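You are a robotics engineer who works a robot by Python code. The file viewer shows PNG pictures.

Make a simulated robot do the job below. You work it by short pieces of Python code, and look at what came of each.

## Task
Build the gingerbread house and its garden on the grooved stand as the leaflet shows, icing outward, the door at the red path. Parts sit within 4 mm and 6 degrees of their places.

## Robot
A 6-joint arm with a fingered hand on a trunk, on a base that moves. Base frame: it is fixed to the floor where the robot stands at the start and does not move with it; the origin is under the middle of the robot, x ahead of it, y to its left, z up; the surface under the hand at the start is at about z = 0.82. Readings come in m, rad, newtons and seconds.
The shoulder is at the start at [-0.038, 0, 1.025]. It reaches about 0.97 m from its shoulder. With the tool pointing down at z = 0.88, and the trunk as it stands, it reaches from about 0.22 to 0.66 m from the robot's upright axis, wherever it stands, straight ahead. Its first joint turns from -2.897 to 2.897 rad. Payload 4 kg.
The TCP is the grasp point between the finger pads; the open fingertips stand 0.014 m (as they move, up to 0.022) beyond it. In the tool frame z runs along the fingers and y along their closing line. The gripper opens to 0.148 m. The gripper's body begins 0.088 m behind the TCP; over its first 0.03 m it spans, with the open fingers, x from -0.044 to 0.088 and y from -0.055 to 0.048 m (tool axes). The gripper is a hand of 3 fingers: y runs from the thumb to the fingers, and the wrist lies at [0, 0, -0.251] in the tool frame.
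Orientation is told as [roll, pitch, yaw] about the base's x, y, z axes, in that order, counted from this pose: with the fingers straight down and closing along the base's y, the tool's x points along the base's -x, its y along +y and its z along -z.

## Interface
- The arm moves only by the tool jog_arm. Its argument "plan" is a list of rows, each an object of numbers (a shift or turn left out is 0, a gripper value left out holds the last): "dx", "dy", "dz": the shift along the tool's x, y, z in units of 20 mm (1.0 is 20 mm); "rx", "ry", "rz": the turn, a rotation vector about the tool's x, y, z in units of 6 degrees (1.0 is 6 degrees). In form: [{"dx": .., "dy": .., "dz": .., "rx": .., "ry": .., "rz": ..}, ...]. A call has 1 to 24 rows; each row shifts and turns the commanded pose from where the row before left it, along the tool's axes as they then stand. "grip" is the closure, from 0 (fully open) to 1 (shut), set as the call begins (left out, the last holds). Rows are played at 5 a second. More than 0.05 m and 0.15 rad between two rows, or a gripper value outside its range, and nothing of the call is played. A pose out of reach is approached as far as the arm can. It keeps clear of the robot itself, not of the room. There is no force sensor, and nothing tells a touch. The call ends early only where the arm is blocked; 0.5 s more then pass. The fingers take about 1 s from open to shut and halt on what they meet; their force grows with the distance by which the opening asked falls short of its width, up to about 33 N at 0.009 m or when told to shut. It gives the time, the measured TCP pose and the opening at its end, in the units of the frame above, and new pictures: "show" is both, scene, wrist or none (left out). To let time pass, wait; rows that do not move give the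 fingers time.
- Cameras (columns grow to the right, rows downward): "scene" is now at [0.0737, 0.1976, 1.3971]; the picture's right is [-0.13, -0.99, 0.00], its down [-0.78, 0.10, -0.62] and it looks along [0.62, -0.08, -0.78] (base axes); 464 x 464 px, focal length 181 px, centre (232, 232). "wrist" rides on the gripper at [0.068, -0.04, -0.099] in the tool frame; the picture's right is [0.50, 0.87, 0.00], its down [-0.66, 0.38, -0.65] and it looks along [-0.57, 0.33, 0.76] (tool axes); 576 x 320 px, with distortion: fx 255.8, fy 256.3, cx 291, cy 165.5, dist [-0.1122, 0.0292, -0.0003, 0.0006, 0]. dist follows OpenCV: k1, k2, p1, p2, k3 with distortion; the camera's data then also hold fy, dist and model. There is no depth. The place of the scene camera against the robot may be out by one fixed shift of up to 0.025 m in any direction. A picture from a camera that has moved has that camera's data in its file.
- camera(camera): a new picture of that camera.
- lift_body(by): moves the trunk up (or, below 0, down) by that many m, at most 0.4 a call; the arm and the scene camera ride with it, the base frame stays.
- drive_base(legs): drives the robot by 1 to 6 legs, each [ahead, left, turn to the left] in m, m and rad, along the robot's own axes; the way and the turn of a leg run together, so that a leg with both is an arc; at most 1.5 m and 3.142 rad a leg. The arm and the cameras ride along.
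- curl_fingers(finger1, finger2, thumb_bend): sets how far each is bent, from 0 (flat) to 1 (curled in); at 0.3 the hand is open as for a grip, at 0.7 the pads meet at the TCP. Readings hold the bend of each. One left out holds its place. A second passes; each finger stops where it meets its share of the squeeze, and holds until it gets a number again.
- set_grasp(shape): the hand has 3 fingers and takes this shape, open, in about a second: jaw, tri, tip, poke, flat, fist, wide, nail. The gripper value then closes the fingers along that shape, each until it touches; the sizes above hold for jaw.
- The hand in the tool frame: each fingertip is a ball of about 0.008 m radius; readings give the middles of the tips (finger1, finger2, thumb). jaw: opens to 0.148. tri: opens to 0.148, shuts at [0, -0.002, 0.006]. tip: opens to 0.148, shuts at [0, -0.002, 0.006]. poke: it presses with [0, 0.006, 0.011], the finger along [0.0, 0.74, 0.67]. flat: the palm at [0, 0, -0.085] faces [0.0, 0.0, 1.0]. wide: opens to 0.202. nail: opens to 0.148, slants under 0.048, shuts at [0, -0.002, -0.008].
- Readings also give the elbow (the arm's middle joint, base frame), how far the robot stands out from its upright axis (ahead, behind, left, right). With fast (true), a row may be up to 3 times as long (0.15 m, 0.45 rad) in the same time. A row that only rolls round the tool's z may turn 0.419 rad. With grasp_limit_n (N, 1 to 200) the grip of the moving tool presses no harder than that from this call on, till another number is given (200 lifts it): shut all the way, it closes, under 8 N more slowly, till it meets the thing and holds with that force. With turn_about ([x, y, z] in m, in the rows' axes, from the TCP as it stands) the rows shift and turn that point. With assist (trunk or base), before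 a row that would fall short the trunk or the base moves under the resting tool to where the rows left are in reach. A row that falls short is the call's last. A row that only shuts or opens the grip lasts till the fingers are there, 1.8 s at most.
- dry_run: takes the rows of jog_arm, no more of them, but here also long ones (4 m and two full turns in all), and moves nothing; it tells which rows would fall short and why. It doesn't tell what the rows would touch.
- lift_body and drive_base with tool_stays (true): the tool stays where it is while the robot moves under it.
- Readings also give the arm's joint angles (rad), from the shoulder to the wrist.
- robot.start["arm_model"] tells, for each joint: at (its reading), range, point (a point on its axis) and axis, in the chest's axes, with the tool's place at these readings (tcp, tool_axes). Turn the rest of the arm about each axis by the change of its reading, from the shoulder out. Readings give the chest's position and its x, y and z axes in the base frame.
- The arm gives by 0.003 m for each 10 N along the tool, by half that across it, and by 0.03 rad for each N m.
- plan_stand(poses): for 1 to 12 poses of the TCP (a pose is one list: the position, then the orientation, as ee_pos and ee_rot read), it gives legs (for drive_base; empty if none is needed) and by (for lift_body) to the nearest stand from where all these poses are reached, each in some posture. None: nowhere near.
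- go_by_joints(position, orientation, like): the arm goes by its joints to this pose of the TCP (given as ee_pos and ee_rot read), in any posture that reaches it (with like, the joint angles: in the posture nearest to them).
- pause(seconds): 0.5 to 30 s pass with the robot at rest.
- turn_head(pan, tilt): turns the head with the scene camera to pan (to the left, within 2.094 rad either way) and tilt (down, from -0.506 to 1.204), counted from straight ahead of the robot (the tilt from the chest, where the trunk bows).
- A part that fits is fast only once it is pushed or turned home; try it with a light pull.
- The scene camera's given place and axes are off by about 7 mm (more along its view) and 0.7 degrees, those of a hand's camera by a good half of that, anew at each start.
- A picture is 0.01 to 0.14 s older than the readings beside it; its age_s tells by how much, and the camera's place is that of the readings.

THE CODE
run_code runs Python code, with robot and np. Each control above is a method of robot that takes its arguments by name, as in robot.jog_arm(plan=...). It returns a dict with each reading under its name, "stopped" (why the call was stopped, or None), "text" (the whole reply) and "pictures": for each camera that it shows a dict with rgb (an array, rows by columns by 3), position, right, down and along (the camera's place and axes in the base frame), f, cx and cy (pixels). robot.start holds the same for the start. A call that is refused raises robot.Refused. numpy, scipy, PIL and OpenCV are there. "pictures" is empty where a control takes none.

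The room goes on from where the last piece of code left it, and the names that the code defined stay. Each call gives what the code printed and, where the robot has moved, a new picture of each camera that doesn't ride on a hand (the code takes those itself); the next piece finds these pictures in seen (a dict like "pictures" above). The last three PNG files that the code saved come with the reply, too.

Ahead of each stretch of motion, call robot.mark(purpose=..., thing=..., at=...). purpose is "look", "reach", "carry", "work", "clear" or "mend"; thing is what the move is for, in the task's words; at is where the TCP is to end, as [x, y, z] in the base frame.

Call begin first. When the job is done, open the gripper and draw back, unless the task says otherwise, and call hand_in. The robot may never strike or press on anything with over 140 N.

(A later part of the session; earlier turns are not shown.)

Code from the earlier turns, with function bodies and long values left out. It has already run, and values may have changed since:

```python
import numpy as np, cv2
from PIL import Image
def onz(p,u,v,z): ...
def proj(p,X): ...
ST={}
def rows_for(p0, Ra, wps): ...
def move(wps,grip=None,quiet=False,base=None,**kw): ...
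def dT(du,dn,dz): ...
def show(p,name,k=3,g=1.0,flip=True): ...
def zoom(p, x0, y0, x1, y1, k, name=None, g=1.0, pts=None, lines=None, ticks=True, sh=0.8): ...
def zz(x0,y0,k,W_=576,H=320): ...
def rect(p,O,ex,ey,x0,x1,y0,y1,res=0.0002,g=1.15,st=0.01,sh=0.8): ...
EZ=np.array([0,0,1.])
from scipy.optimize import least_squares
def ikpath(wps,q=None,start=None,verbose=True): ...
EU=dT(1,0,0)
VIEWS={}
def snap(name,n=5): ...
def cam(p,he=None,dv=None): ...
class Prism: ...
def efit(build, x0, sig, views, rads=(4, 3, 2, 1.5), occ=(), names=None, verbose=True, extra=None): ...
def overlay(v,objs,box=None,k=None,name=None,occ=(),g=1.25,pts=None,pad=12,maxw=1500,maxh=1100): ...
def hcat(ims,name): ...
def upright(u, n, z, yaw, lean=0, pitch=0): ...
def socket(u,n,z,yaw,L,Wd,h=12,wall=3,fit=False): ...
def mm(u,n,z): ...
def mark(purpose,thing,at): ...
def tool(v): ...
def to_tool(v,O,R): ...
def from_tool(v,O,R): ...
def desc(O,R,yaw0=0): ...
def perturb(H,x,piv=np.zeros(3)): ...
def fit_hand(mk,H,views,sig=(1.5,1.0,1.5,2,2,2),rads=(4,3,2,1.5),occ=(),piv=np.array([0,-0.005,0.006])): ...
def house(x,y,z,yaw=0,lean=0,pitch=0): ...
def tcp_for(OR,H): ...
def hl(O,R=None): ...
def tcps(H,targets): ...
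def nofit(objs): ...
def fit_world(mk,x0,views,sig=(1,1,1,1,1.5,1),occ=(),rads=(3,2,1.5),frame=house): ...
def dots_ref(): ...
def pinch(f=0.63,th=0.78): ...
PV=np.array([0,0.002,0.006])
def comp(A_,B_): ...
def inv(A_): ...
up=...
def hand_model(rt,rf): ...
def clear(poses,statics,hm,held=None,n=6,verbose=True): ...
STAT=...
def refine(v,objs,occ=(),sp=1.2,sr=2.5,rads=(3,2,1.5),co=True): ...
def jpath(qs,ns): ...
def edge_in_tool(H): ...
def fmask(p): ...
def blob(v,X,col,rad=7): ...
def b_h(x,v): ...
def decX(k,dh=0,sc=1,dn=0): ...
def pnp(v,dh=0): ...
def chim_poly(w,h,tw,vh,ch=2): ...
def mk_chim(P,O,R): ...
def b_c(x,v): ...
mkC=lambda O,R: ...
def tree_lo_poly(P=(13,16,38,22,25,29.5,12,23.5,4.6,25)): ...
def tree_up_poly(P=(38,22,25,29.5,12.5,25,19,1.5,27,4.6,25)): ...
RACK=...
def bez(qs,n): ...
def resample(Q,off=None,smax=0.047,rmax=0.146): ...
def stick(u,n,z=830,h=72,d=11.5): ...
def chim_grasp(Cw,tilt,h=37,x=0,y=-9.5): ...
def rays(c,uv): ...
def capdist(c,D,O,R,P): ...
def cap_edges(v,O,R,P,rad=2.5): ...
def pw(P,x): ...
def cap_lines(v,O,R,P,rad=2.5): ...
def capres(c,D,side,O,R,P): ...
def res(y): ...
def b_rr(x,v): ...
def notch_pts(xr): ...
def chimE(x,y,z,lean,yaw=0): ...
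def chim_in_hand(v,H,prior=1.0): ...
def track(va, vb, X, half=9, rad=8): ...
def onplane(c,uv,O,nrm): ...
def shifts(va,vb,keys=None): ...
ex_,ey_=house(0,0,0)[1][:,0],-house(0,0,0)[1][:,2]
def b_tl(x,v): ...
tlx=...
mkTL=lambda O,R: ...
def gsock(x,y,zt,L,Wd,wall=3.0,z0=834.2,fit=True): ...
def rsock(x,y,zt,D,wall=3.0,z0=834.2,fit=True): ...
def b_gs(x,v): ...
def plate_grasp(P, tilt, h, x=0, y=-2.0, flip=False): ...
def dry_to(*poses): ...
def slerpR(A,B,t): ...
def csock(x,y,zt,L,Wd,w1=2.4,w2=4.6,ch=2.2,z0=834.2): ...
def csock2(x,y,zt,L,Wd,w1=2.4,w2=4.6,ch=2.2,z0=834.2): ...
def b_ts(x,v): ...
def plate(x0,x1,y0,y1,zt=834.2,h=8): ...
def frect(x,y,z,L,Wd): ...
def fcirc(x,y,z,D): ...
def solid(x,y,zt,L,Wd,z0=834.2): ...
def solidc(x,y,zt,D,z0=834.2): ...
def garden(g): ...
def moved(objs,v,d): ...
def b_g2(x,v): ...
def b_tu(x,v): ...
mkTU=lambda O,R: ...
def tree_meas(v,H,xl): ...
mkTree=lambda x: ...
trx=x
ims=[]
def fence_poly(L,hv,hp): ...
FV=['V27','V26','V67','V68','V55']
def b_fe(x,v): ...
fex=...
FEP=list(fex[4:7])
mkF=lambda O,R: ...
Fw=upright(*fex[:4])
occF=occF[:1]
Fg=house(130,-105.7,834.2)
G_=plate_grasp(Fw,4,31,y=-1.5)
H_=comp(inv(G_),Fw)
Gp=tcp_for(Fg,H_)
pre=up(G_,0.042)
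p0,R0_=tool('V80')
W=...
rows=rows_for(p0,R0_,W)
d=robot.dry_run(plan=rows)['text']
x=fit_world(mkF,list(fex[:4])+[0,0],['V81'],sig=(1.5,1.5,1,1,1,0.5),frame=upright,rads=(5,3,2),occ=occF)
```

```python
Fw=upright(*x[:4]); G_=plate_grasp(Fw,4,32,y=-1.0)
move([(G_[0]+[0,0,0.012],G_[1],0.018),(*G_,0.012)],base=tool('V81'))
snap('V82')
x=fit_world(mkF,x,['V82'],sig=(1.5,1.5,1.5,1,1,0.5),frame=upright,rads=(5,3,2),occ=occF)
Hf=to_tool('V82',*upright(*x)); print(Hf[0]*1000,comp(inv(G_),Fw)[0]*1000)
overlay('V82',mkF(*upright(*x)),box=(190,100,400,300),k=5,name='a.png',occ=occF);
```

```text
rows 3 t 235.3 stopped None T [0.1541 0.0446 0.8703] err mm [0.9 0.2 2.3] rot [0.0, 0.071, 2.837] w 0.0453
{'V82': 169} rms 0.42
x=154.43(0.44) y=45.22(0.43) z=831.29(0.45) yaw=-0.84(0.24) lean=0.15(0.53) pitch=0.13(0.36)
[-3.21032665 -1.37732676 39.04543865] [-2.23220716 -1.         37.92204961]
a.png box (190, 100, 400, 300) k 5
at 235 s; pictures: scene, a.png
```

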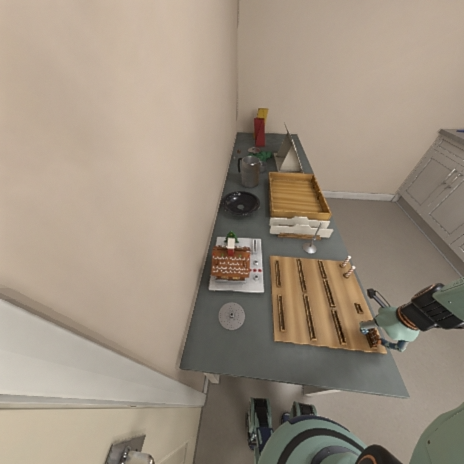

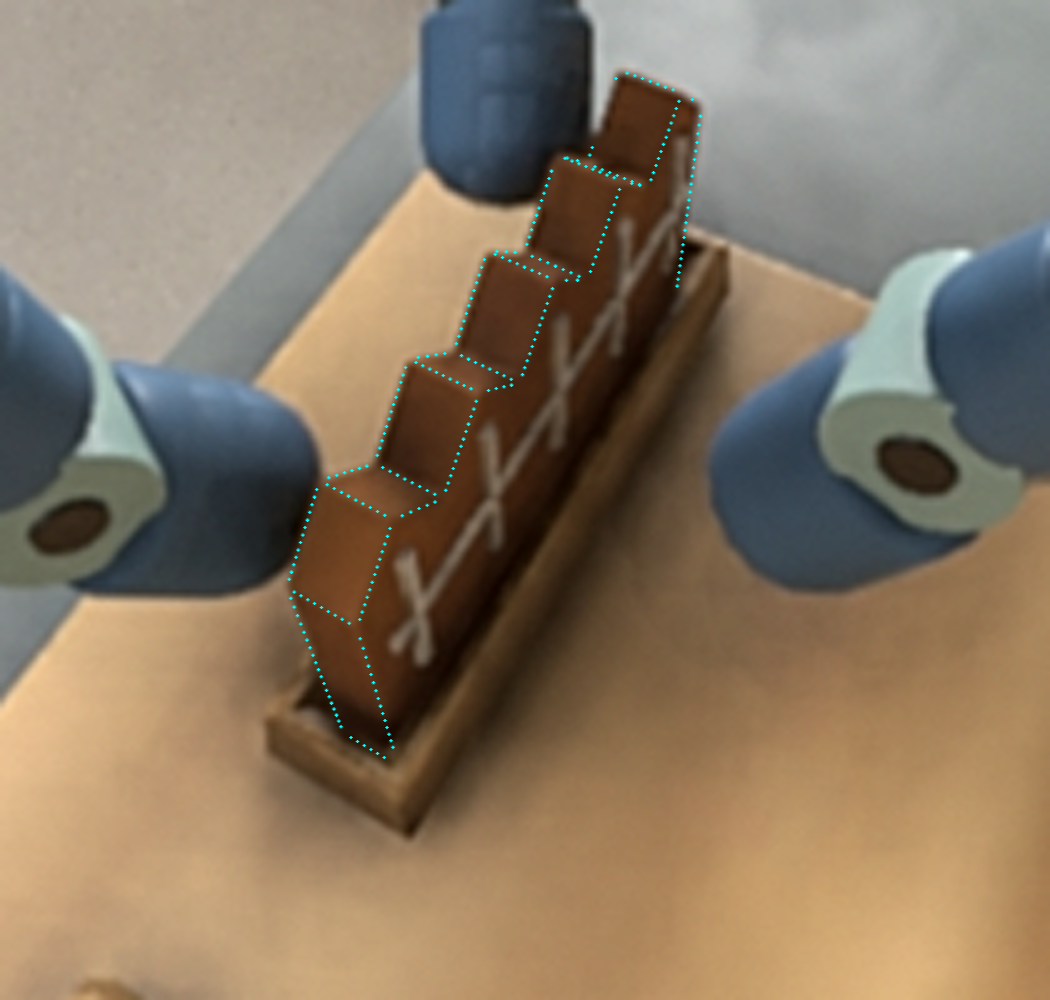

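```python
r=pinch(0.655,0.695)
snap('V83')
Hf=fit_hand(mkF,Hf,['V83'],sig=(1.0,2,1.0,3,2,3),rads=(5,3,2),occ=occF)
print([(Hf[1].T@(np.array(tp)-Hf[0])*1000).round(1).tolist() for tp in ST['fingertips']])
overlay('V83',mkF(*from_tool('V83',*Hf)),box=(190,100,400,300),k=5,name='a.png',occ=occF)
P0_=from_tool('V83',*Hf); RACK.pop('fe',None)
tg=[(up(P0_,0.018),0.009),(up(P0_,0.042),0.024),(upright(230,140,893,0),0.045),(upright(465,365,890,1),0.049),(house(128,-116,866),0.035),(house(129.5,-105.7,856),0.009)]
W=tcps(Hf,tg)
clear([tool('V83')]+[w[:2] for w in W],{**STAT,**RACK},hand_model(12,17),held=(mkF,Hf),n=8); ikpath(W)
rows=rows_for(*tool('V83'),W); d=robot.dry_run(plan=rows)['text']; print(len(rows),d[:60])
```

```text
pinch: w 0.0112 [0.64, 0.64, 0.69] [[0.0159, 0.0101, 0.0059], [-0.0154, 0.0103, 0.0054], [-0.0001, -0.0109, 0.0072]] None
{'V83': 150} rms 0.42
x=0.87(0.27) y=-0.85(0.18) z=-0.77(0.40) rx=-0.27(0.60) ry=0.79(0.47) rz=-0.16(0.19)
 in hand [-1.9 -2.1 38.3] | world u,n,z=[155.3  45.9 832.5] yaw -0.67 lean -0.17 pitch 0.99
[[16.1, 33.3, 12.2], [-15.2, 32.2, 12.4], [0.1, 31.1, -8.8]]
a.png box (190, 100, 400, 300) k 5
0 {'hand': (np.float64(24.9), 'f2', 'table'), 'held': (np.float64(0.9), '', 'table')}
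1 {'hand': (np.float64(42.9), 'f2', 'table'), 'held': (np.float64(18.9), '', 'table')}
2 {'hand': (np.float64(66.9), 'f2', 'table'), 'held': (np.float64(42.9), '', 'table')}
3 {'hand': (np.float64(66.1), 'thumb', 'rr'), 'held': (np.float64(51.0), '', 'sock')}
4 {'hand': (np.float64(40.6), 'f2', 'stand'), 'held': (np.float64(17.0), '', 'stand')}
5 {'hand': (np.float64(30.6), 'f2', 'stand'), 'held': (np.float64(7.0), '', 'stand')}
[0.155 0.044 0.889] q [0.66 0.37 2.26 0.34 0.37 0.62] err 0.0000 margin 0.30
[0.155 0.044 0.913] q [0.66 0.31 2.26 0.29 0.43 0.66] err 0.0000 margin 0.31
[0.23  0.138 0.931] q [0.35 0.29 2.16 0.13 0.52 1.12] err 0.0000 margin 0.33
[0.465 0.363 0.928] q [-0.15  0.74  1.28 -0.03  0.94  1.72] err 0.0000 margin 0.49
[0.503 0.419 0.904] q [-0.23  0.92  1.   -0.05  1.04  1.79] err 0.0000 margin 0.96
[0.504 0.43  0.894] q [-0.24  0.94  0.98 -0.05  1.04  1.81] err 0.0000 margin 0.94
18 every row is in reach
fingertips at the last pose, as now be
at 236 s; pictures: scene, a.png
```

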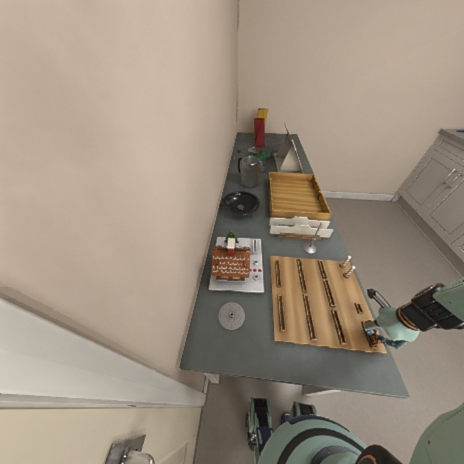

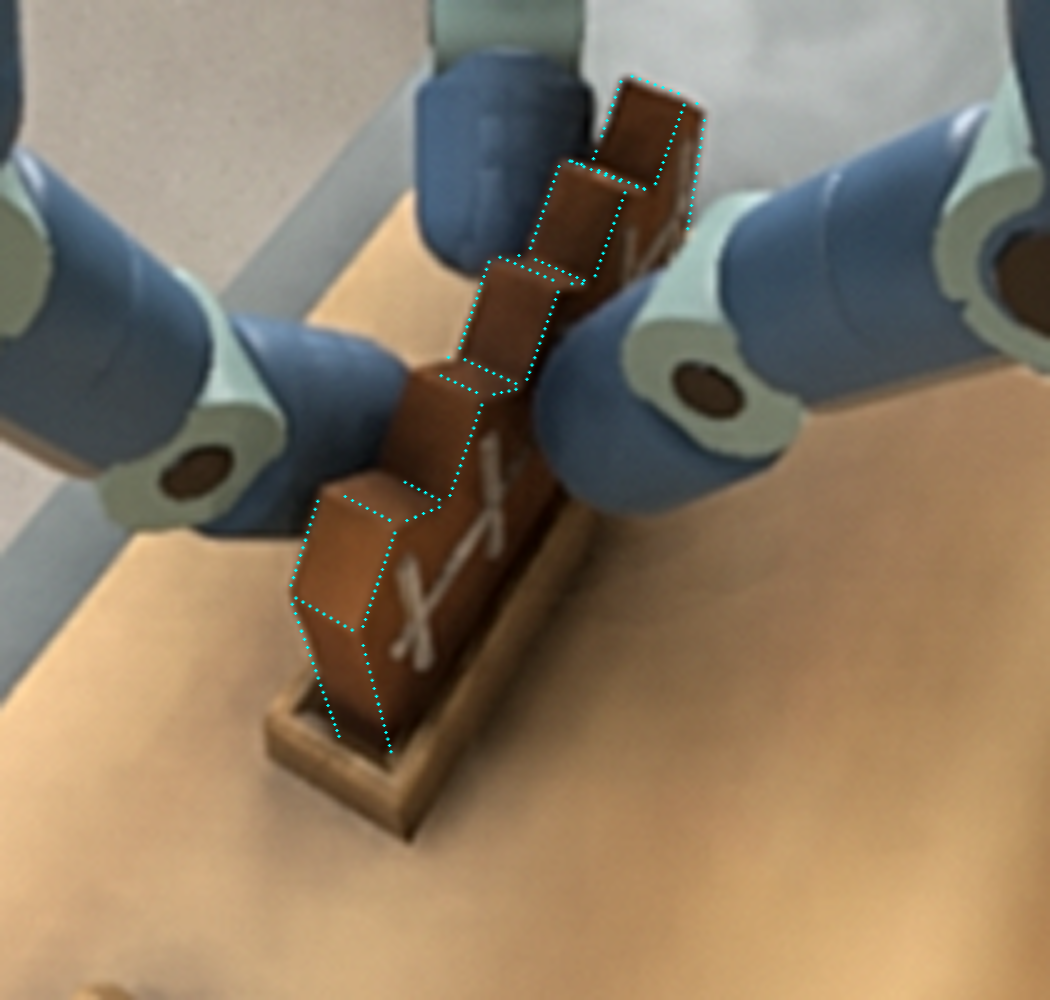

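```python
mark('carry','fence',tcp_for(Fg,Hf)[0]); move(W,base=tool('V83'))
snap('V84'); show(VIEWS['V84'],'a.png',3,1.1)
Hf=fit_hand(mkF,Hf,['V84'],sig=(1.0,1.5,1.0,3,2,3),rads=(5,3,2,1.5))
P=from_tool('V84',*Hf); print(hl(P[0]),hl(cam(VIEWS['V84'])['position']))
a=overlay('V84',mkF(*P),box=(235,110,355,290),k=6,g=1.1); b=overlay('V84',csock2(129.8,-105.5,849.5,82.6,19.5,2.4,5,2.5),box=(235,110,355,290),k=6,g=1.1,occ=nofit(mkF(*P))); hcat([a,b],'b.png')
```

```text
rows 18 t 240.6 stopped None T [0.5029 0.4291 0.8948] err mm [-1.1 -0.3  0.5] rot [0.0, 0.054, 2.871] w 0.0094
{'V84': 172} rms 0.30
x=-0.46(0.23) y=0.45(0.13) z=-0.09(0.36) rx=0.74(0.21) ry=-1.15(0.41) rz=-0.57(0.19)
 in hand [-2.9 -2.  38.2] | world u,n,z=[502.6 430.9 857.4] yaw 1.84 lean 0.83 pitch -1.14
[ 128.2 -106.6  857.4] [193.9 -71.7 997.4]
at 241 s; pictures: scene, a.png, b.png
```

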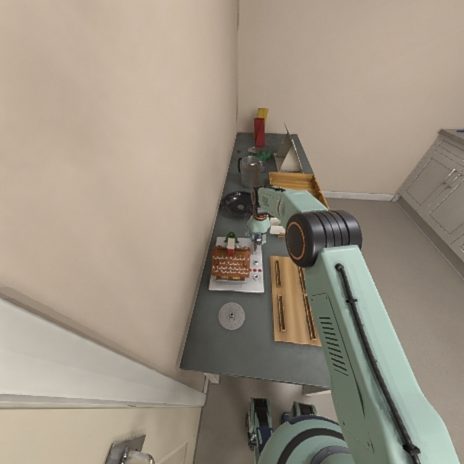

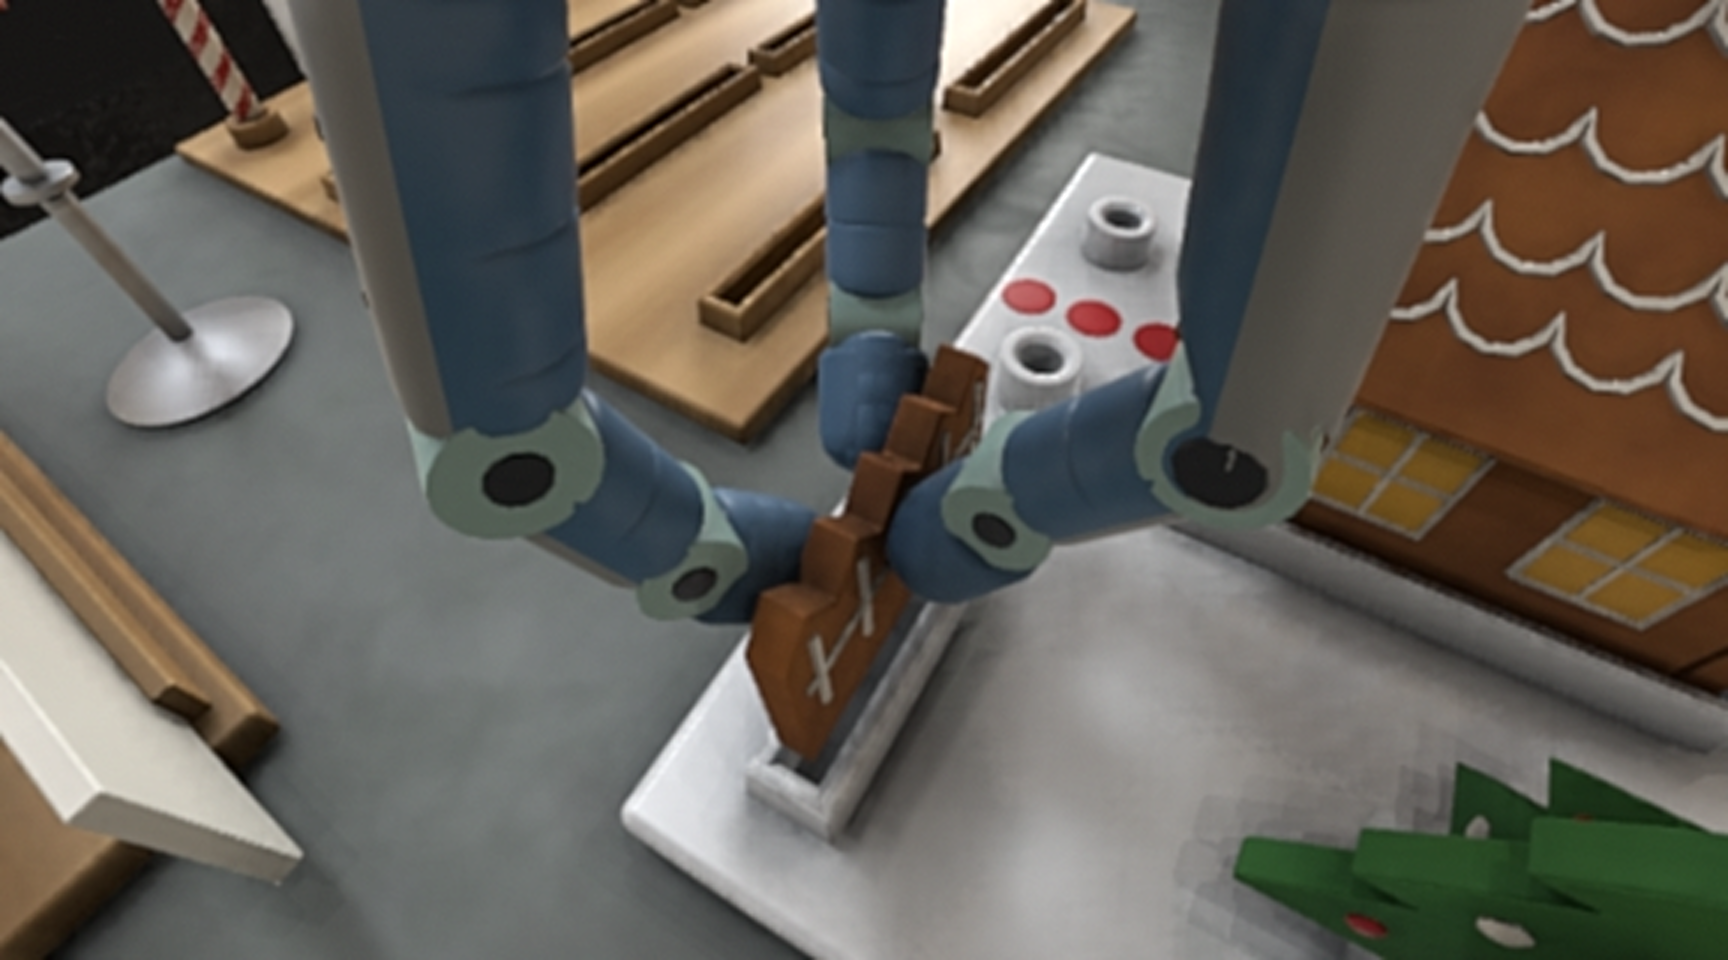

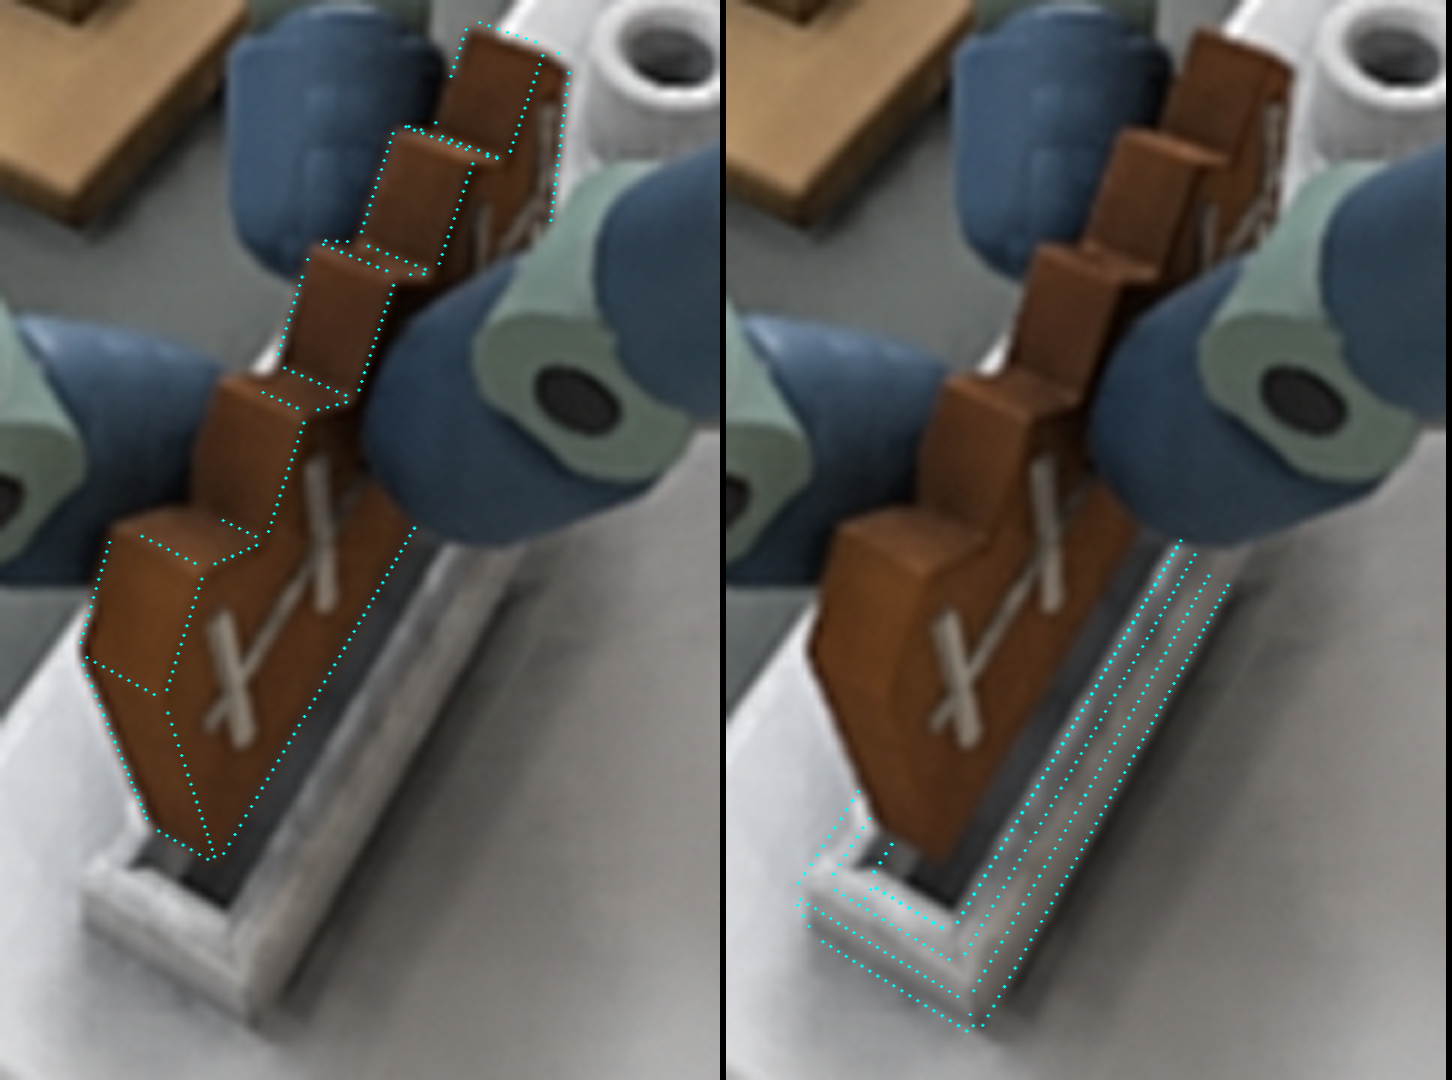

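```python
c=cam(VIEWS['V84']); f=zz(235,110,6)
for nm,q,z in (('inner +x+y',(226,908),847),('inner +y far',(448,548),847),('inner +x-y',(158,868),847),('top -y',(128,868),849.5),('outer bottom +y',(255,1020),834.2),('outer bottom -y',(82,918),834.2),('outer bottom far',(515,585),834.2)):
    print(nm,hl(onz(c,*f(*q),z/1000)))
print([hl(P[0]+P[1]@np.array([a,0,b])/1000).tolist() for a in (FEP[0]/2,-FEP[0]/2) for b in (-3.65,3.65)])
O_,_=house(0,0,847)
Image.fromarray(np.vstack([rect(cam(VIEWS[v]),O_,ex_,ey_,0.080,0.180,-0.122,-0.088,res=0.0001,g=1.15,st=0.005) for v in ('V84','V25','V73')])).save('a.png')
```

```text
inner +x+y [ 164.1 -101.8  847. ]
inner +y far [ 119.4 -100.9  847. ]
inner +x-y [ 164.1 -109.5  847. ]
top -y [ 166.1 -111.4  849.5]
outer bottom +y [169.5 -96.1 834.2]
outer bottom -y [ 169.9 -116.8  834.2]
outer bottom far [113.6 -94.4 834.2]
[[163.1, -102.7, 856.8], [163.1, -110.0, 856.7], [93.3, -103.2, 858.2], [93.3, -110.5, 858.1]]
at 241 s; pictures: a.png
```

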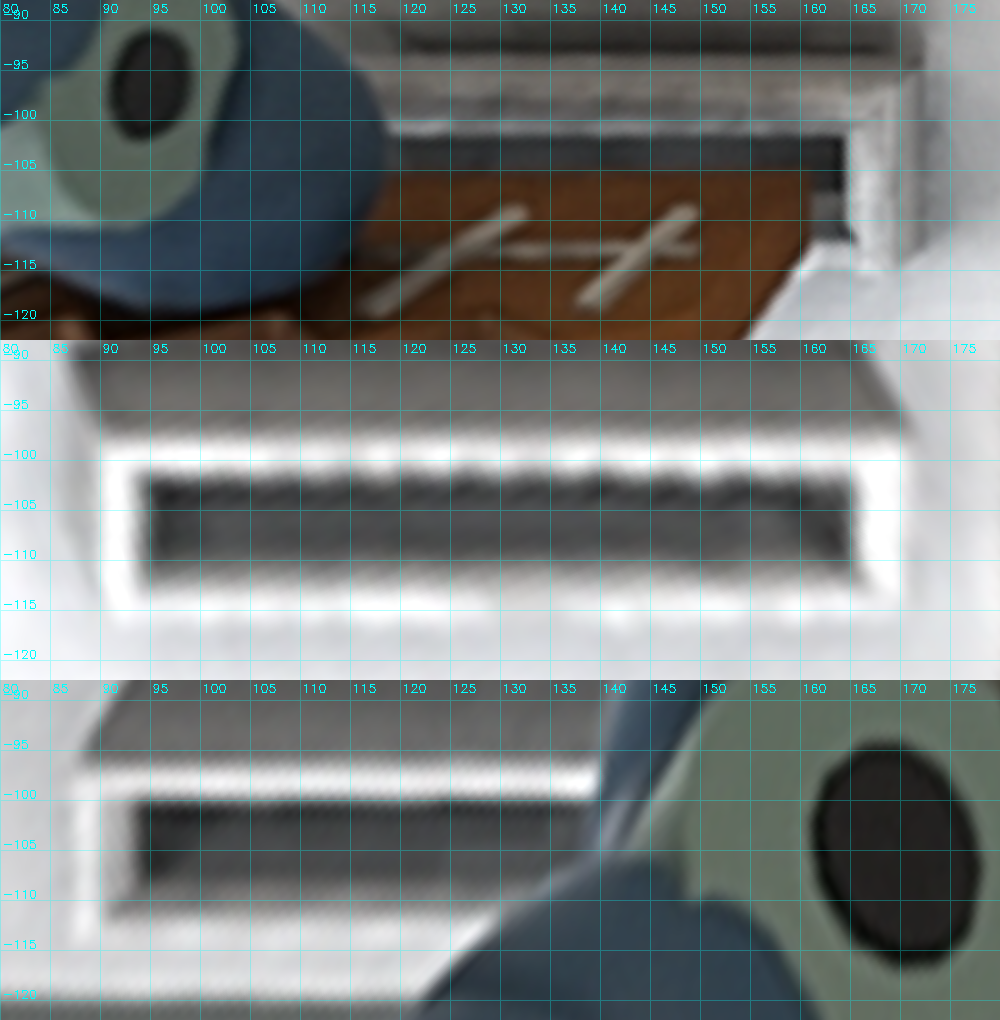

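```python
W=tcps(Hf,[(house(128.4,-106.2,852),0.003),(house(128.4,-106.2,844),0.003)])
move(W,base=tool('V84'))
snap('V85'); Hf2=fit_hand(mkF,Hf,['V85'],sig=(1,1,1,2,2,2),rads=(3,2,1.5),occ=nofit([gsock(128.5,-106.2,849,82.6,19.5,5)]))
hcat([overlay('V85',mkF(*from_tool('V85',*Hf2)),box=(235,110,355,290),k=6,g=1.1),zoom(cam(VIEWS['V85']),235,190,335,290,9,None,1.3)],'a.png')
```

```text
rows 5 t 242.0 stopped None T [0.5027 0.4315 0.8824] err mm [0.3 1.8 0.1] rot [0.009, 0.075, 2.872] w 0.0095
{'V85': 144} rms 0.31
x=0.24(0.24) y=0.13(0.18) z=0.31(0.38) rx=0.37(0.56) ry=-2.05(0.42) rz=0.23(0.23)
 in hand [-3.9 -2.1 38.4] | world u,n,z=[502.  433.3 844.4] yaw 1.75 lean 0.52 pitch -2.11
at 242 s; pictures: scene, a.png
```

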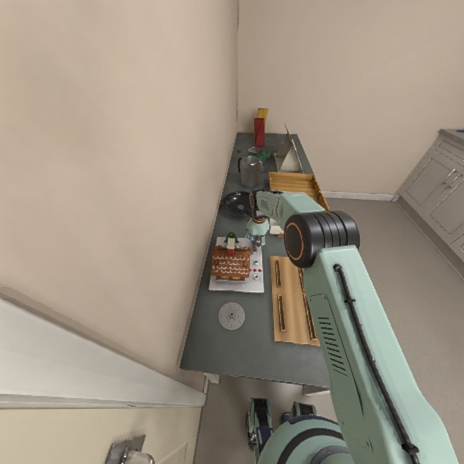

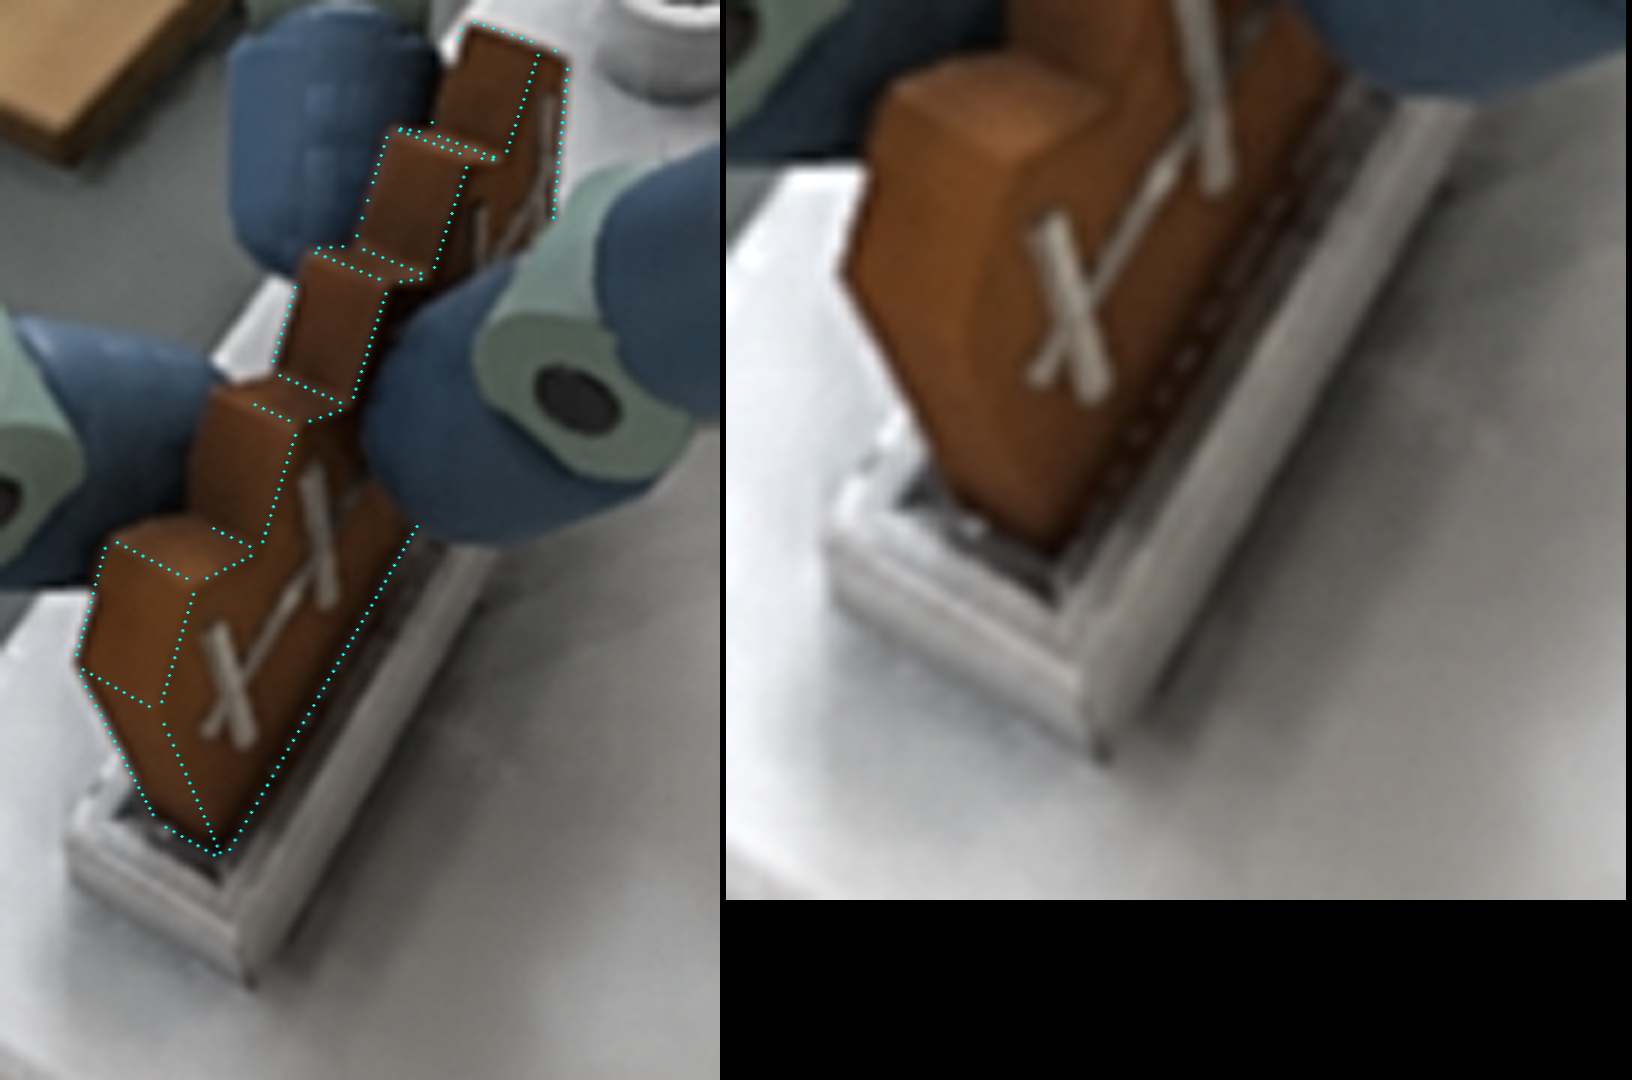

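```python
c=cam(VIEWS['V85']); f=zz(235,190,9)
for nm,q,z in (('outer bottom +y',(1102-726,755),834.2),('outer bottom -y',(828-726,592),834.2),('top -y',(895-726,500),849.5),('fence corner',(1050-726,550),847)):
    print(nm,hl(onz(c,*f(*q),z/1000)))
P=from_tool('V85',*Hf2)
print([hl(P[0]+P[1]@np.array([a,0,b])/1000).tolist() for a in (FEP[0]/2,-FEP[0]/2) for b in (-3.65,3.65)])
c4=cam(VIEWS['V84'])
for k,X in {'sockcorner':house(169.5,-96.1,834.2)[0],'sock top':house(167,-111,849)[0],'standcorner':house(186,-134,834)[0],'dot':house(0.57,-101.8,835)[0],'stick':house(-37.6,-107.3,848)[0]}.items():
    b,b2=track('V84','V85',X,half=6,rad=4); X2=onz(c,*b2,X[2]); print(k,(hl(X2)-hl(X)).round(1))
for v in ('V84','V85'):
    cc=cam(VIEWS[v]); print(v,hl(cc['position']))
refine('V84',dots_ref()+[fcirc(38,-107.3,847,13),fcirc(-37.6,-107.3,847,13)]+mkTree(trx),sp=1.5)
c4=cam(VIEWS['V84']); f=zz(235,110,6); print('V84 refined inner +x+y',hl(onz(c4,*f(226,908),0.847)),hl(onz(c4,*f(255,1020),0.8342)))
```

```text
outer bottom +y [169.3 -94.  834.2]
outer bottom -y [ 169.5 -114.8  834.2]
top -y [ 165.2 -109.6  849.5]
fence corner [ 162.6 -100.6  847. ]
[[162.5, -100.3, 843.2], [162.6, -107.6, 843.1], [92.8, -100.7, 845.7], [92.8, -108.0, 845.7]]
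sockcorner [-0.5  1.6  0. ]
sock top [-0.1  2.   0. ]
standcorner [-0.6  2.4  0. ]
dot [0.1 1.5 0. ]
stick [0.2 1.3 0. ]
V84 [193.9 -71.7 997.4]
V85 [191.5 -67.5 985.5]
{'V84': 418} rms 0.33
x=-0.23(0.11) y=0.55(0.19) z=-1.45(0.26) rx=-0.63(2.09) ry=-4.67(1.09) rz=1.75(1.22)
V84 refined inner +x+y [ 164.2 -101.   847. ] [169.6 -95.3 834.2]
at 242 s; pictures: none, as the robot has not moved
```

```python
W=tcps(Hf2,[(house(128.3,-104.3,843.5,0,0,-0.3),0.002),(house(128.3,-104.3,835.3,0,0,0),0.003)])
move(W,base=tool('V85'))
snap('V86'); Hf3=fit_hand(mkF,Hf2,['V86'],sig=(1,1,1,2,2,2),rads=(3,2,1.5),occ=nofit([gsock(128.3,-104.3,849,82.6,19.5,5)]))
hcat([overlay('V86',mkF(*from_tool('V86',*Hf3)),box=(235,110,355,290),k=6,g=1.1),zoom(cam(VIEWS['V86']),235,190,335,290,9,None,1.3)],'a.png')
```

```text
rows 4 t 243.3 stopped None T [0.5022 0.43   0.8728] err mm [-0.7 -1.6 -1.1] rot [0.019, 0.109, 2.865] w 0.0091
{'V86': 142} rms 0.34
x=-0.23(0.40) y=0.14(0.23) z=-0.76(0.61) rx=-1.40(0.79) ry=0.32(0.63) rz=-1.28(0.32)
 in hand [-3.8 -1.1 37.6] | world u,n,z=[501.4 431.5 834.7] yaw 2.44 lean -1.61 pitch 0.20
at 243 s; pictures: scene, a.png
```

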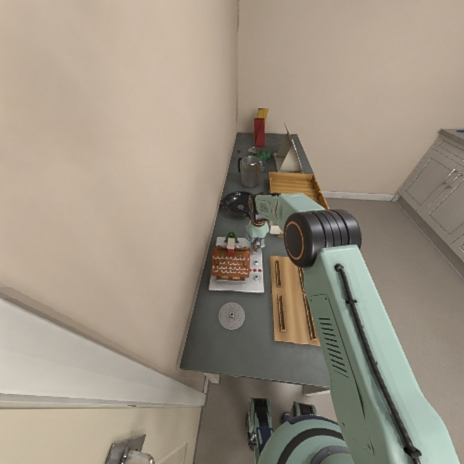

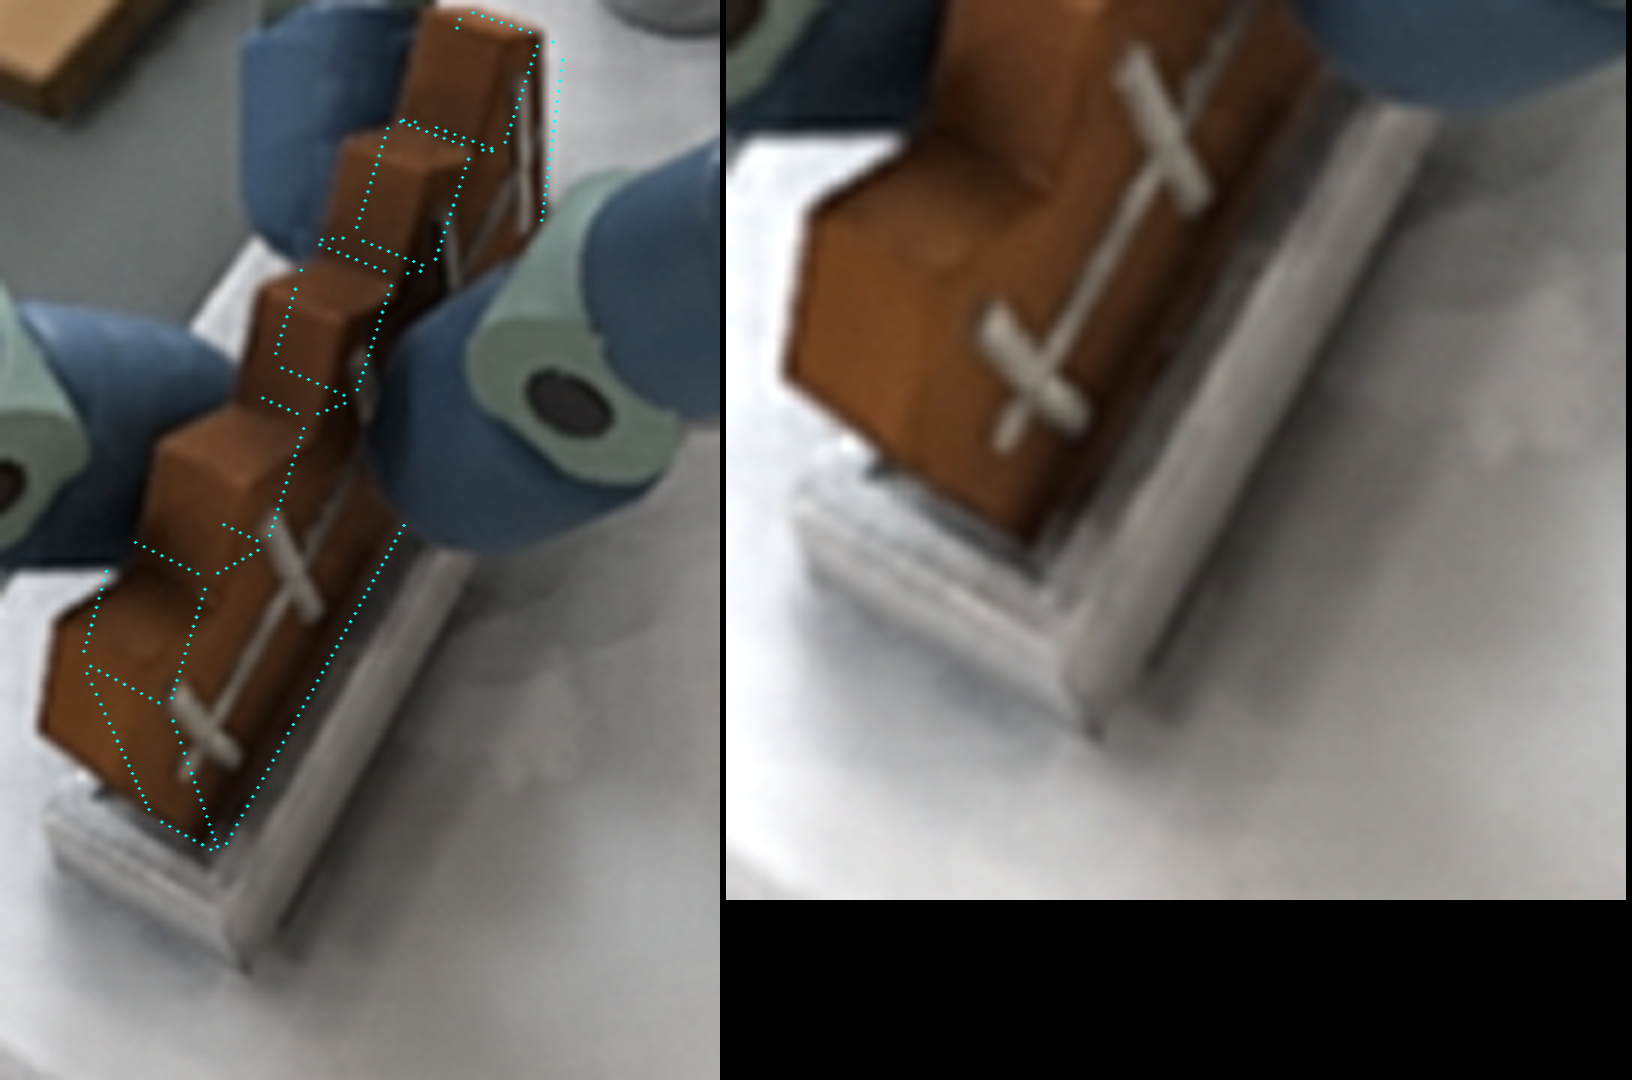

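```python
c=cam(VIEWS['V86']); f=zz(235,110,6); L,hv,hp=FEP
obs=[((L/2,hv,3.65),(38,728)),((L/2-L/10,hp,3.65),(55,622)),((L/2-3*L/10,hp,3.65),(160,442)),((L/2-3*L/10,hp,-3.65),(245,487)),((0,hp,3.65),(258,288)),((0,hp,-3.65),(338,322)),((-2*L/10,hp,3.65),(345,143)),((-2*L/10,hp,-3.65),(425,172)),((-4*L/10,hp,3.65),(425,10)),((-4*L/10,hp,-3.65),(502,36))]
def res(x):
    O,R=from_tool('V86',*perturb(Hf2,x,PV))
    return np.r_[np.concatenate([proj(c,(O+R@np.array(p)/1000)[None])[0]-f(*q) for p,q in obs])/0.6,x/np.array([4,3,5,8,15,5])]
s_=least_squares(res,np.zeros(6)); print(s_.x.round(1),s_.fun.round(1))
Hf3=fit_hand(mkF,perturb(Hf2,s_.x,PV),['V86'],sig=(1,1,1,2,2,2),rads=(2,1.5),occ=nofit([gsock(128.3,-106,849,82.6,19.5,5)]))
P=from_tool('V86',*Hf3)
print([hl(P[0]+P[1]@np.array([a,0,b])/1000).tolist() for a in (L/2,-L/2) for b in (-3.65,3.65)])
print([(Hf3[1].T@(np.array(tp)-Hf3[0])*1000).round(1).tolist() for tp in ST['fingertips']])
f9=zz(235,190,9); print('socket corner',hl(onz(c,*f9(1097-726,738),0.8342)))
overlay('V86',mkF(*P),box=(235,100,355,290),k=6,g=1.1,name='a.png');
```

```text
[ 4.4  0.3 -2.1  1.2 -9.1  0.3] [-0.3 -0.6 -0.3  1.8  0.2 -0.9 -0.1 -0.   0.9  0.2 -0.4 -0.5  0.6  0.2
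 -0.3 -0.4  0.4  0.3 -0.8 -0.1  1.1  0.1 -0.4  0.1 -0.6  0.1]
{'V86': 139} rms 0.29
x=0.72(0.16) y=0.09(0.14) z=-0.66(0.29) rx=-1.15(0.57) ry=0.74(0.33) rz=-0.68(0.19)
 in hand [-3.4 -1.8 34.5] | world u,n,z=[501.5 432.3 837.8] yaw 1.42 lean -0.05 pitch -8.41
[[161.6, -101.4, 832.7], [161.6, -108.7, 832.7], [92.6, -101.4, 842.9], [92.6, -108.7, 843.0]]
[[10.0, 32.2, 10.9], [-19.7, 23.4, 9.2], [-2.9, 27.5, -8.7]]
socket corner [169.4 -94.2 834.2]
a.png box (235, 100, 355, 290) k 6
at 243 s; pictures: a.png
```

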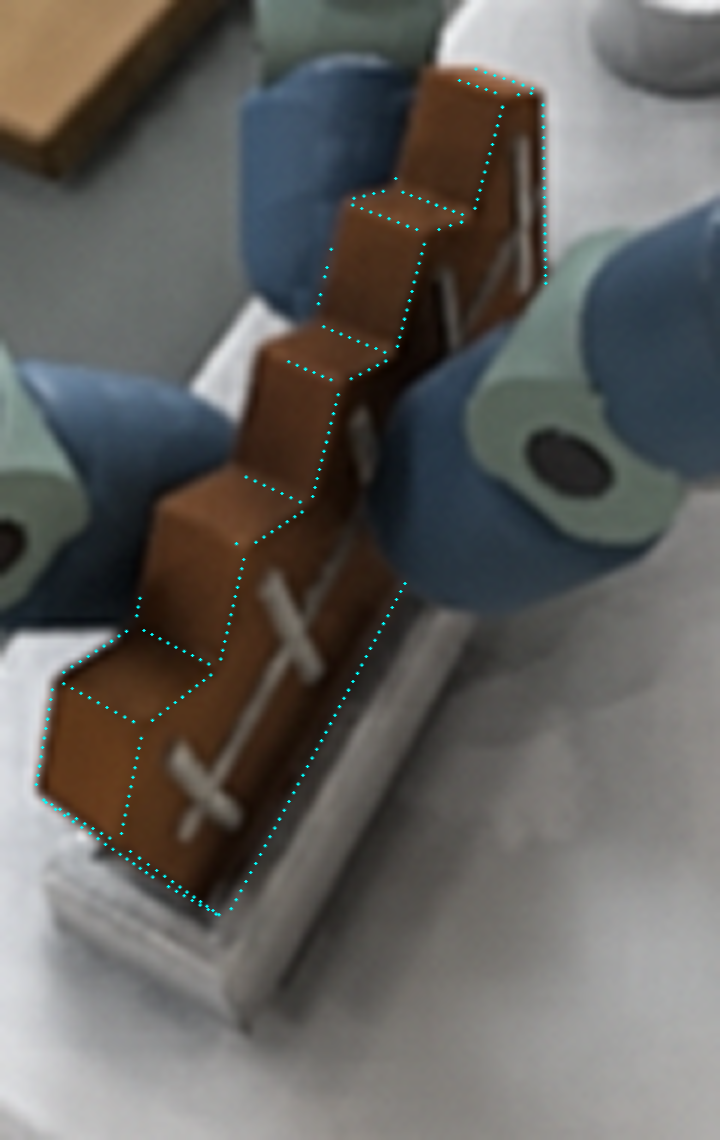

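```python
def fenceN(x,y,z,pitch):
    O,R=house(x,y,z,0,0,pitch); return O-R[:,0]*FEP[0]/2000,R
seq=[fenceN(162.8,-104.8,837.5,-5),fenceN(164.1,-104.6,839.5,-3),fenceN(164.2,-104.6,838.5,0)]
W=tcps(Hf3,[(p,0.002,0.04) for p in seq])
clear([w[:2] for w in W]+[tcp_for(fenceN(163.7,-104.6,834,0),Hf3)],{k:v for k,v in STAT.items() if k!='stand'},hand_model(26,26)); ikpath(W)
mark('mend','fence',W[-1][0]); move(W,base=tool('V86'))
snap('V87'); Hf4=fit_hand(mkF,Hf3,['V87'],sig=(2,1,2,2,4,2),rads=(5,3,2,1.5),occ=nofit([gsock(128.3,-105,849,82.6,19.5,5)]))
P=from_tool('V87',*Hf4); print([hl(P[0]+P[1]@np.array([a,0,b])/1000).tolist() for a in (L/2,-L/2) for b in (-3.65,3.65)])
hcat([overlay('V87',mkF(*P),box=(235,100,355,290),k=5,g=1.1),zoom(cam(VIEWS['V87']),235,190,335,290,9,None,1.3)],'a.png')
```

```text
0 {'hand': (np.float64(26.7), 'f2', 'table')}
1 {'hand': (np.float64(22.5), 'f2', 'table')}
2 {'hand': (np.float64(18.0), 'f2', 'table')}
[0.5   0.431 0.875] q [-0.26  0.88  1.17 -0.13  0.8   1.89] err 0.0000 margin 1.11
[0.5   0.432 0.876] q [-0.26  0.86  1.22 -0.15  0.74  1.91] err 0.0000 margin 1.09
[0.498 0.432 0.873] q [-0.27  0.84  1.3  -0.19  0.64  1.96] err 0.0000 margin 1.05
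rows 5 t 244.7 stopped None T [0.4987 0.4315 0.8741] err mm [ 0.3 -0.2  1.3] rot [0.014, 0.262, 2.863] w 0.0115
{'V87': 135} rms 0.26
x=0.92(0.20) y=-0.58(0.18) z=0.15(0.32) rx=-1.12(0.66) ry=-3.98(0.59) rz=-0.44(0.23)
 in hand [-4.4 -1.8 34.3] | world u,n,z=[504.2 431.8 838.6] yaw 1.47 lean -0.85 pitch -3.59
[[164.7, -102.0, 836.3], [164.7, -109.3, 836.4], [95.0, -102.0, 840.7], [95.0, -109.3, 840.8]]
at 245 s; pictures: scene, a.png
```

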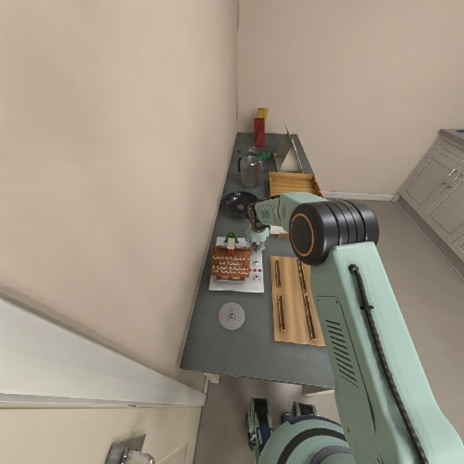

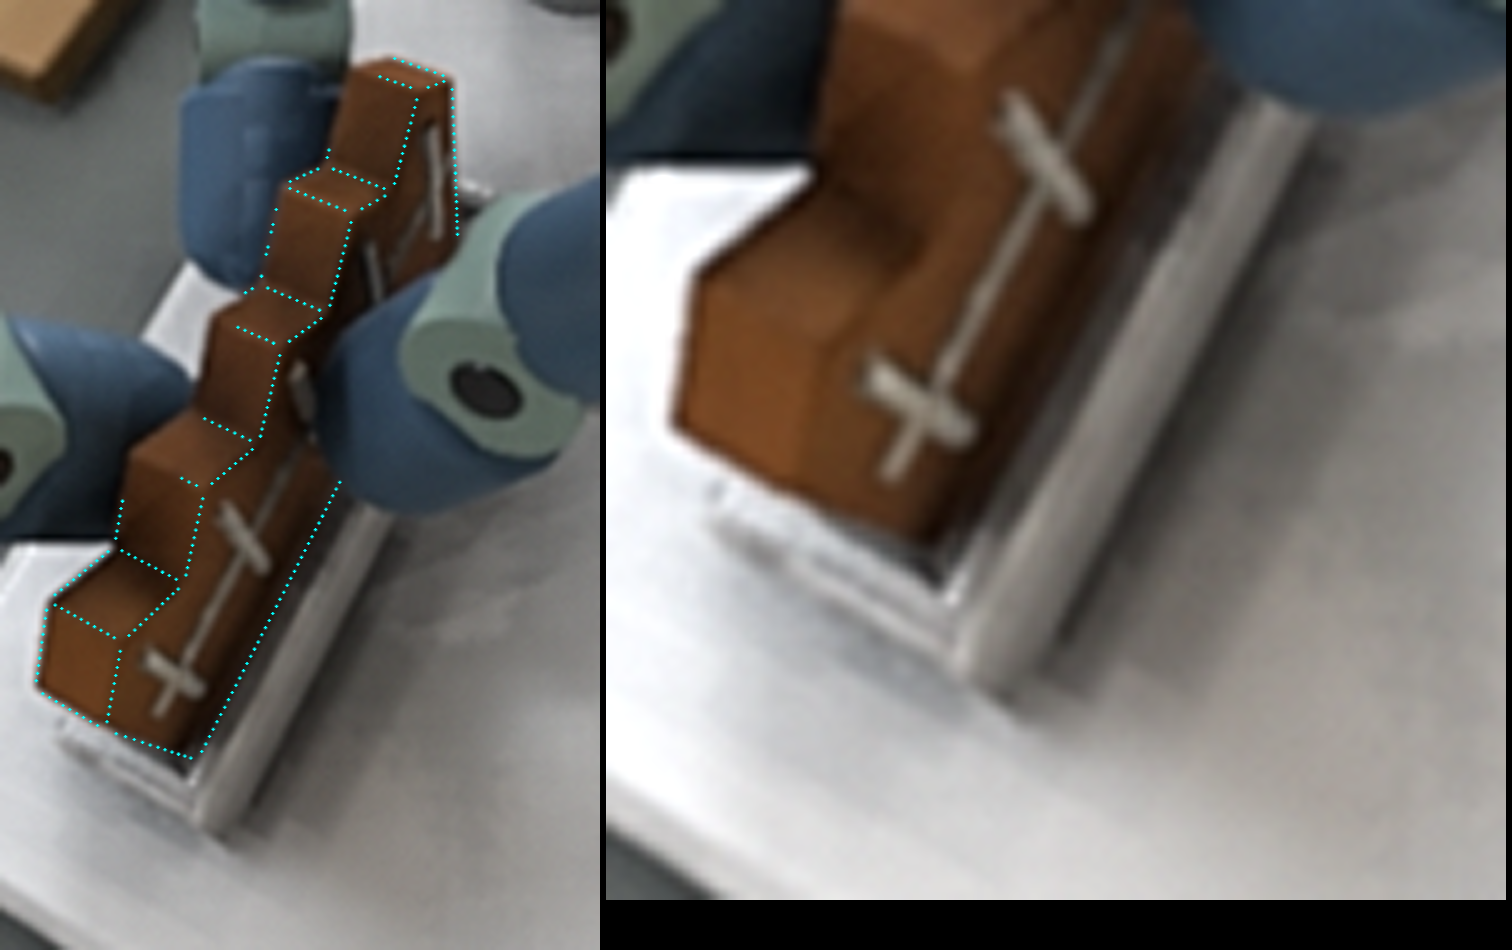

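```python
REF=lambda:dots_ref()+[fcirc(38,-107.3,847,13),fcirc(-37.6,-107.3,847,13)]+mkTree(trx)
for v,H in (('V84',Hf),('V85',Hf2),('V86',Hf3),('V87',Hf4)):
    refine(v,REF(),sp=1.5,occ=nofit(mkF(*from_tool(v,*H))))
    P=from_tool(v,*H); print(v,desc(*P),[hl(P[0]+P[1]@np.array([a,0,0])/1000).tolist() for a in (L/2,-L/2)])
hcat([overlay('V87',REF(),box=(300,0,576,320),k=3,g=1.1),zoom(cam(VIEWS['V87']),300,105,360,165,14,None,1.6)],'a.png')
```

```text
{'V84': 418} rms 0.33
x=-0.23(0.11) y=0.55(0.19) z=-1.45(0.26) rx=-0.63(2.09) ry=-4.67(1.09) rz=1.75(1.22)
V84 u,n,z=[502.4 431.4 856. ] yaw 1.94 lean 0.86 pitch -0.88 [[162.9, -105.8, 855.4], [93.1, -106.4, 856.5]]
{'V85': 423} rms 0.31
x=-0.01(0.11) y=-1.25(0.16) z=-0.65(0.22) rx=-1.91(2.02) ry=-5.04(1.00) rz=-0.53(1.14)
V85 u,n,z=[502.6 432.1 843.8] yaw 1.72 lean 0.49 pitch -1.80 [[163.1, -105.2, 842.7], [93.3, -105.5, 844.9]]
{'V86': 390} rms 0.33
x=0.47(0.10) y=-0.63(0.14) z=0.17(0.21) rx=-1.37(1.97) ry=-6.19(1.02) rz=0.09(1.09)
V86 u,n,z=[502.3 431.9 838. ] yaw 1.43 lean -0.03 pitch -8.05 [[162.5, -105.5, 833.1], [93.4, -105.5, 842.9]]
{'V87': 405} rms 0.28
x=-0.31(0.09) y=0.62(0.15) z=-0.16(0.19) rx=-1.24(2.01) ry=-1.90(1.17) rz=1.86(1.04)
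V87 u,n,z=[503.8 432.3 838.4] yaw 1.58 lean -0.89 pitch -3.46 [[164.3, -105.1, 836.3], [94.6, -105.3, 840.5]]
at 245 s; pictures: a.png
```

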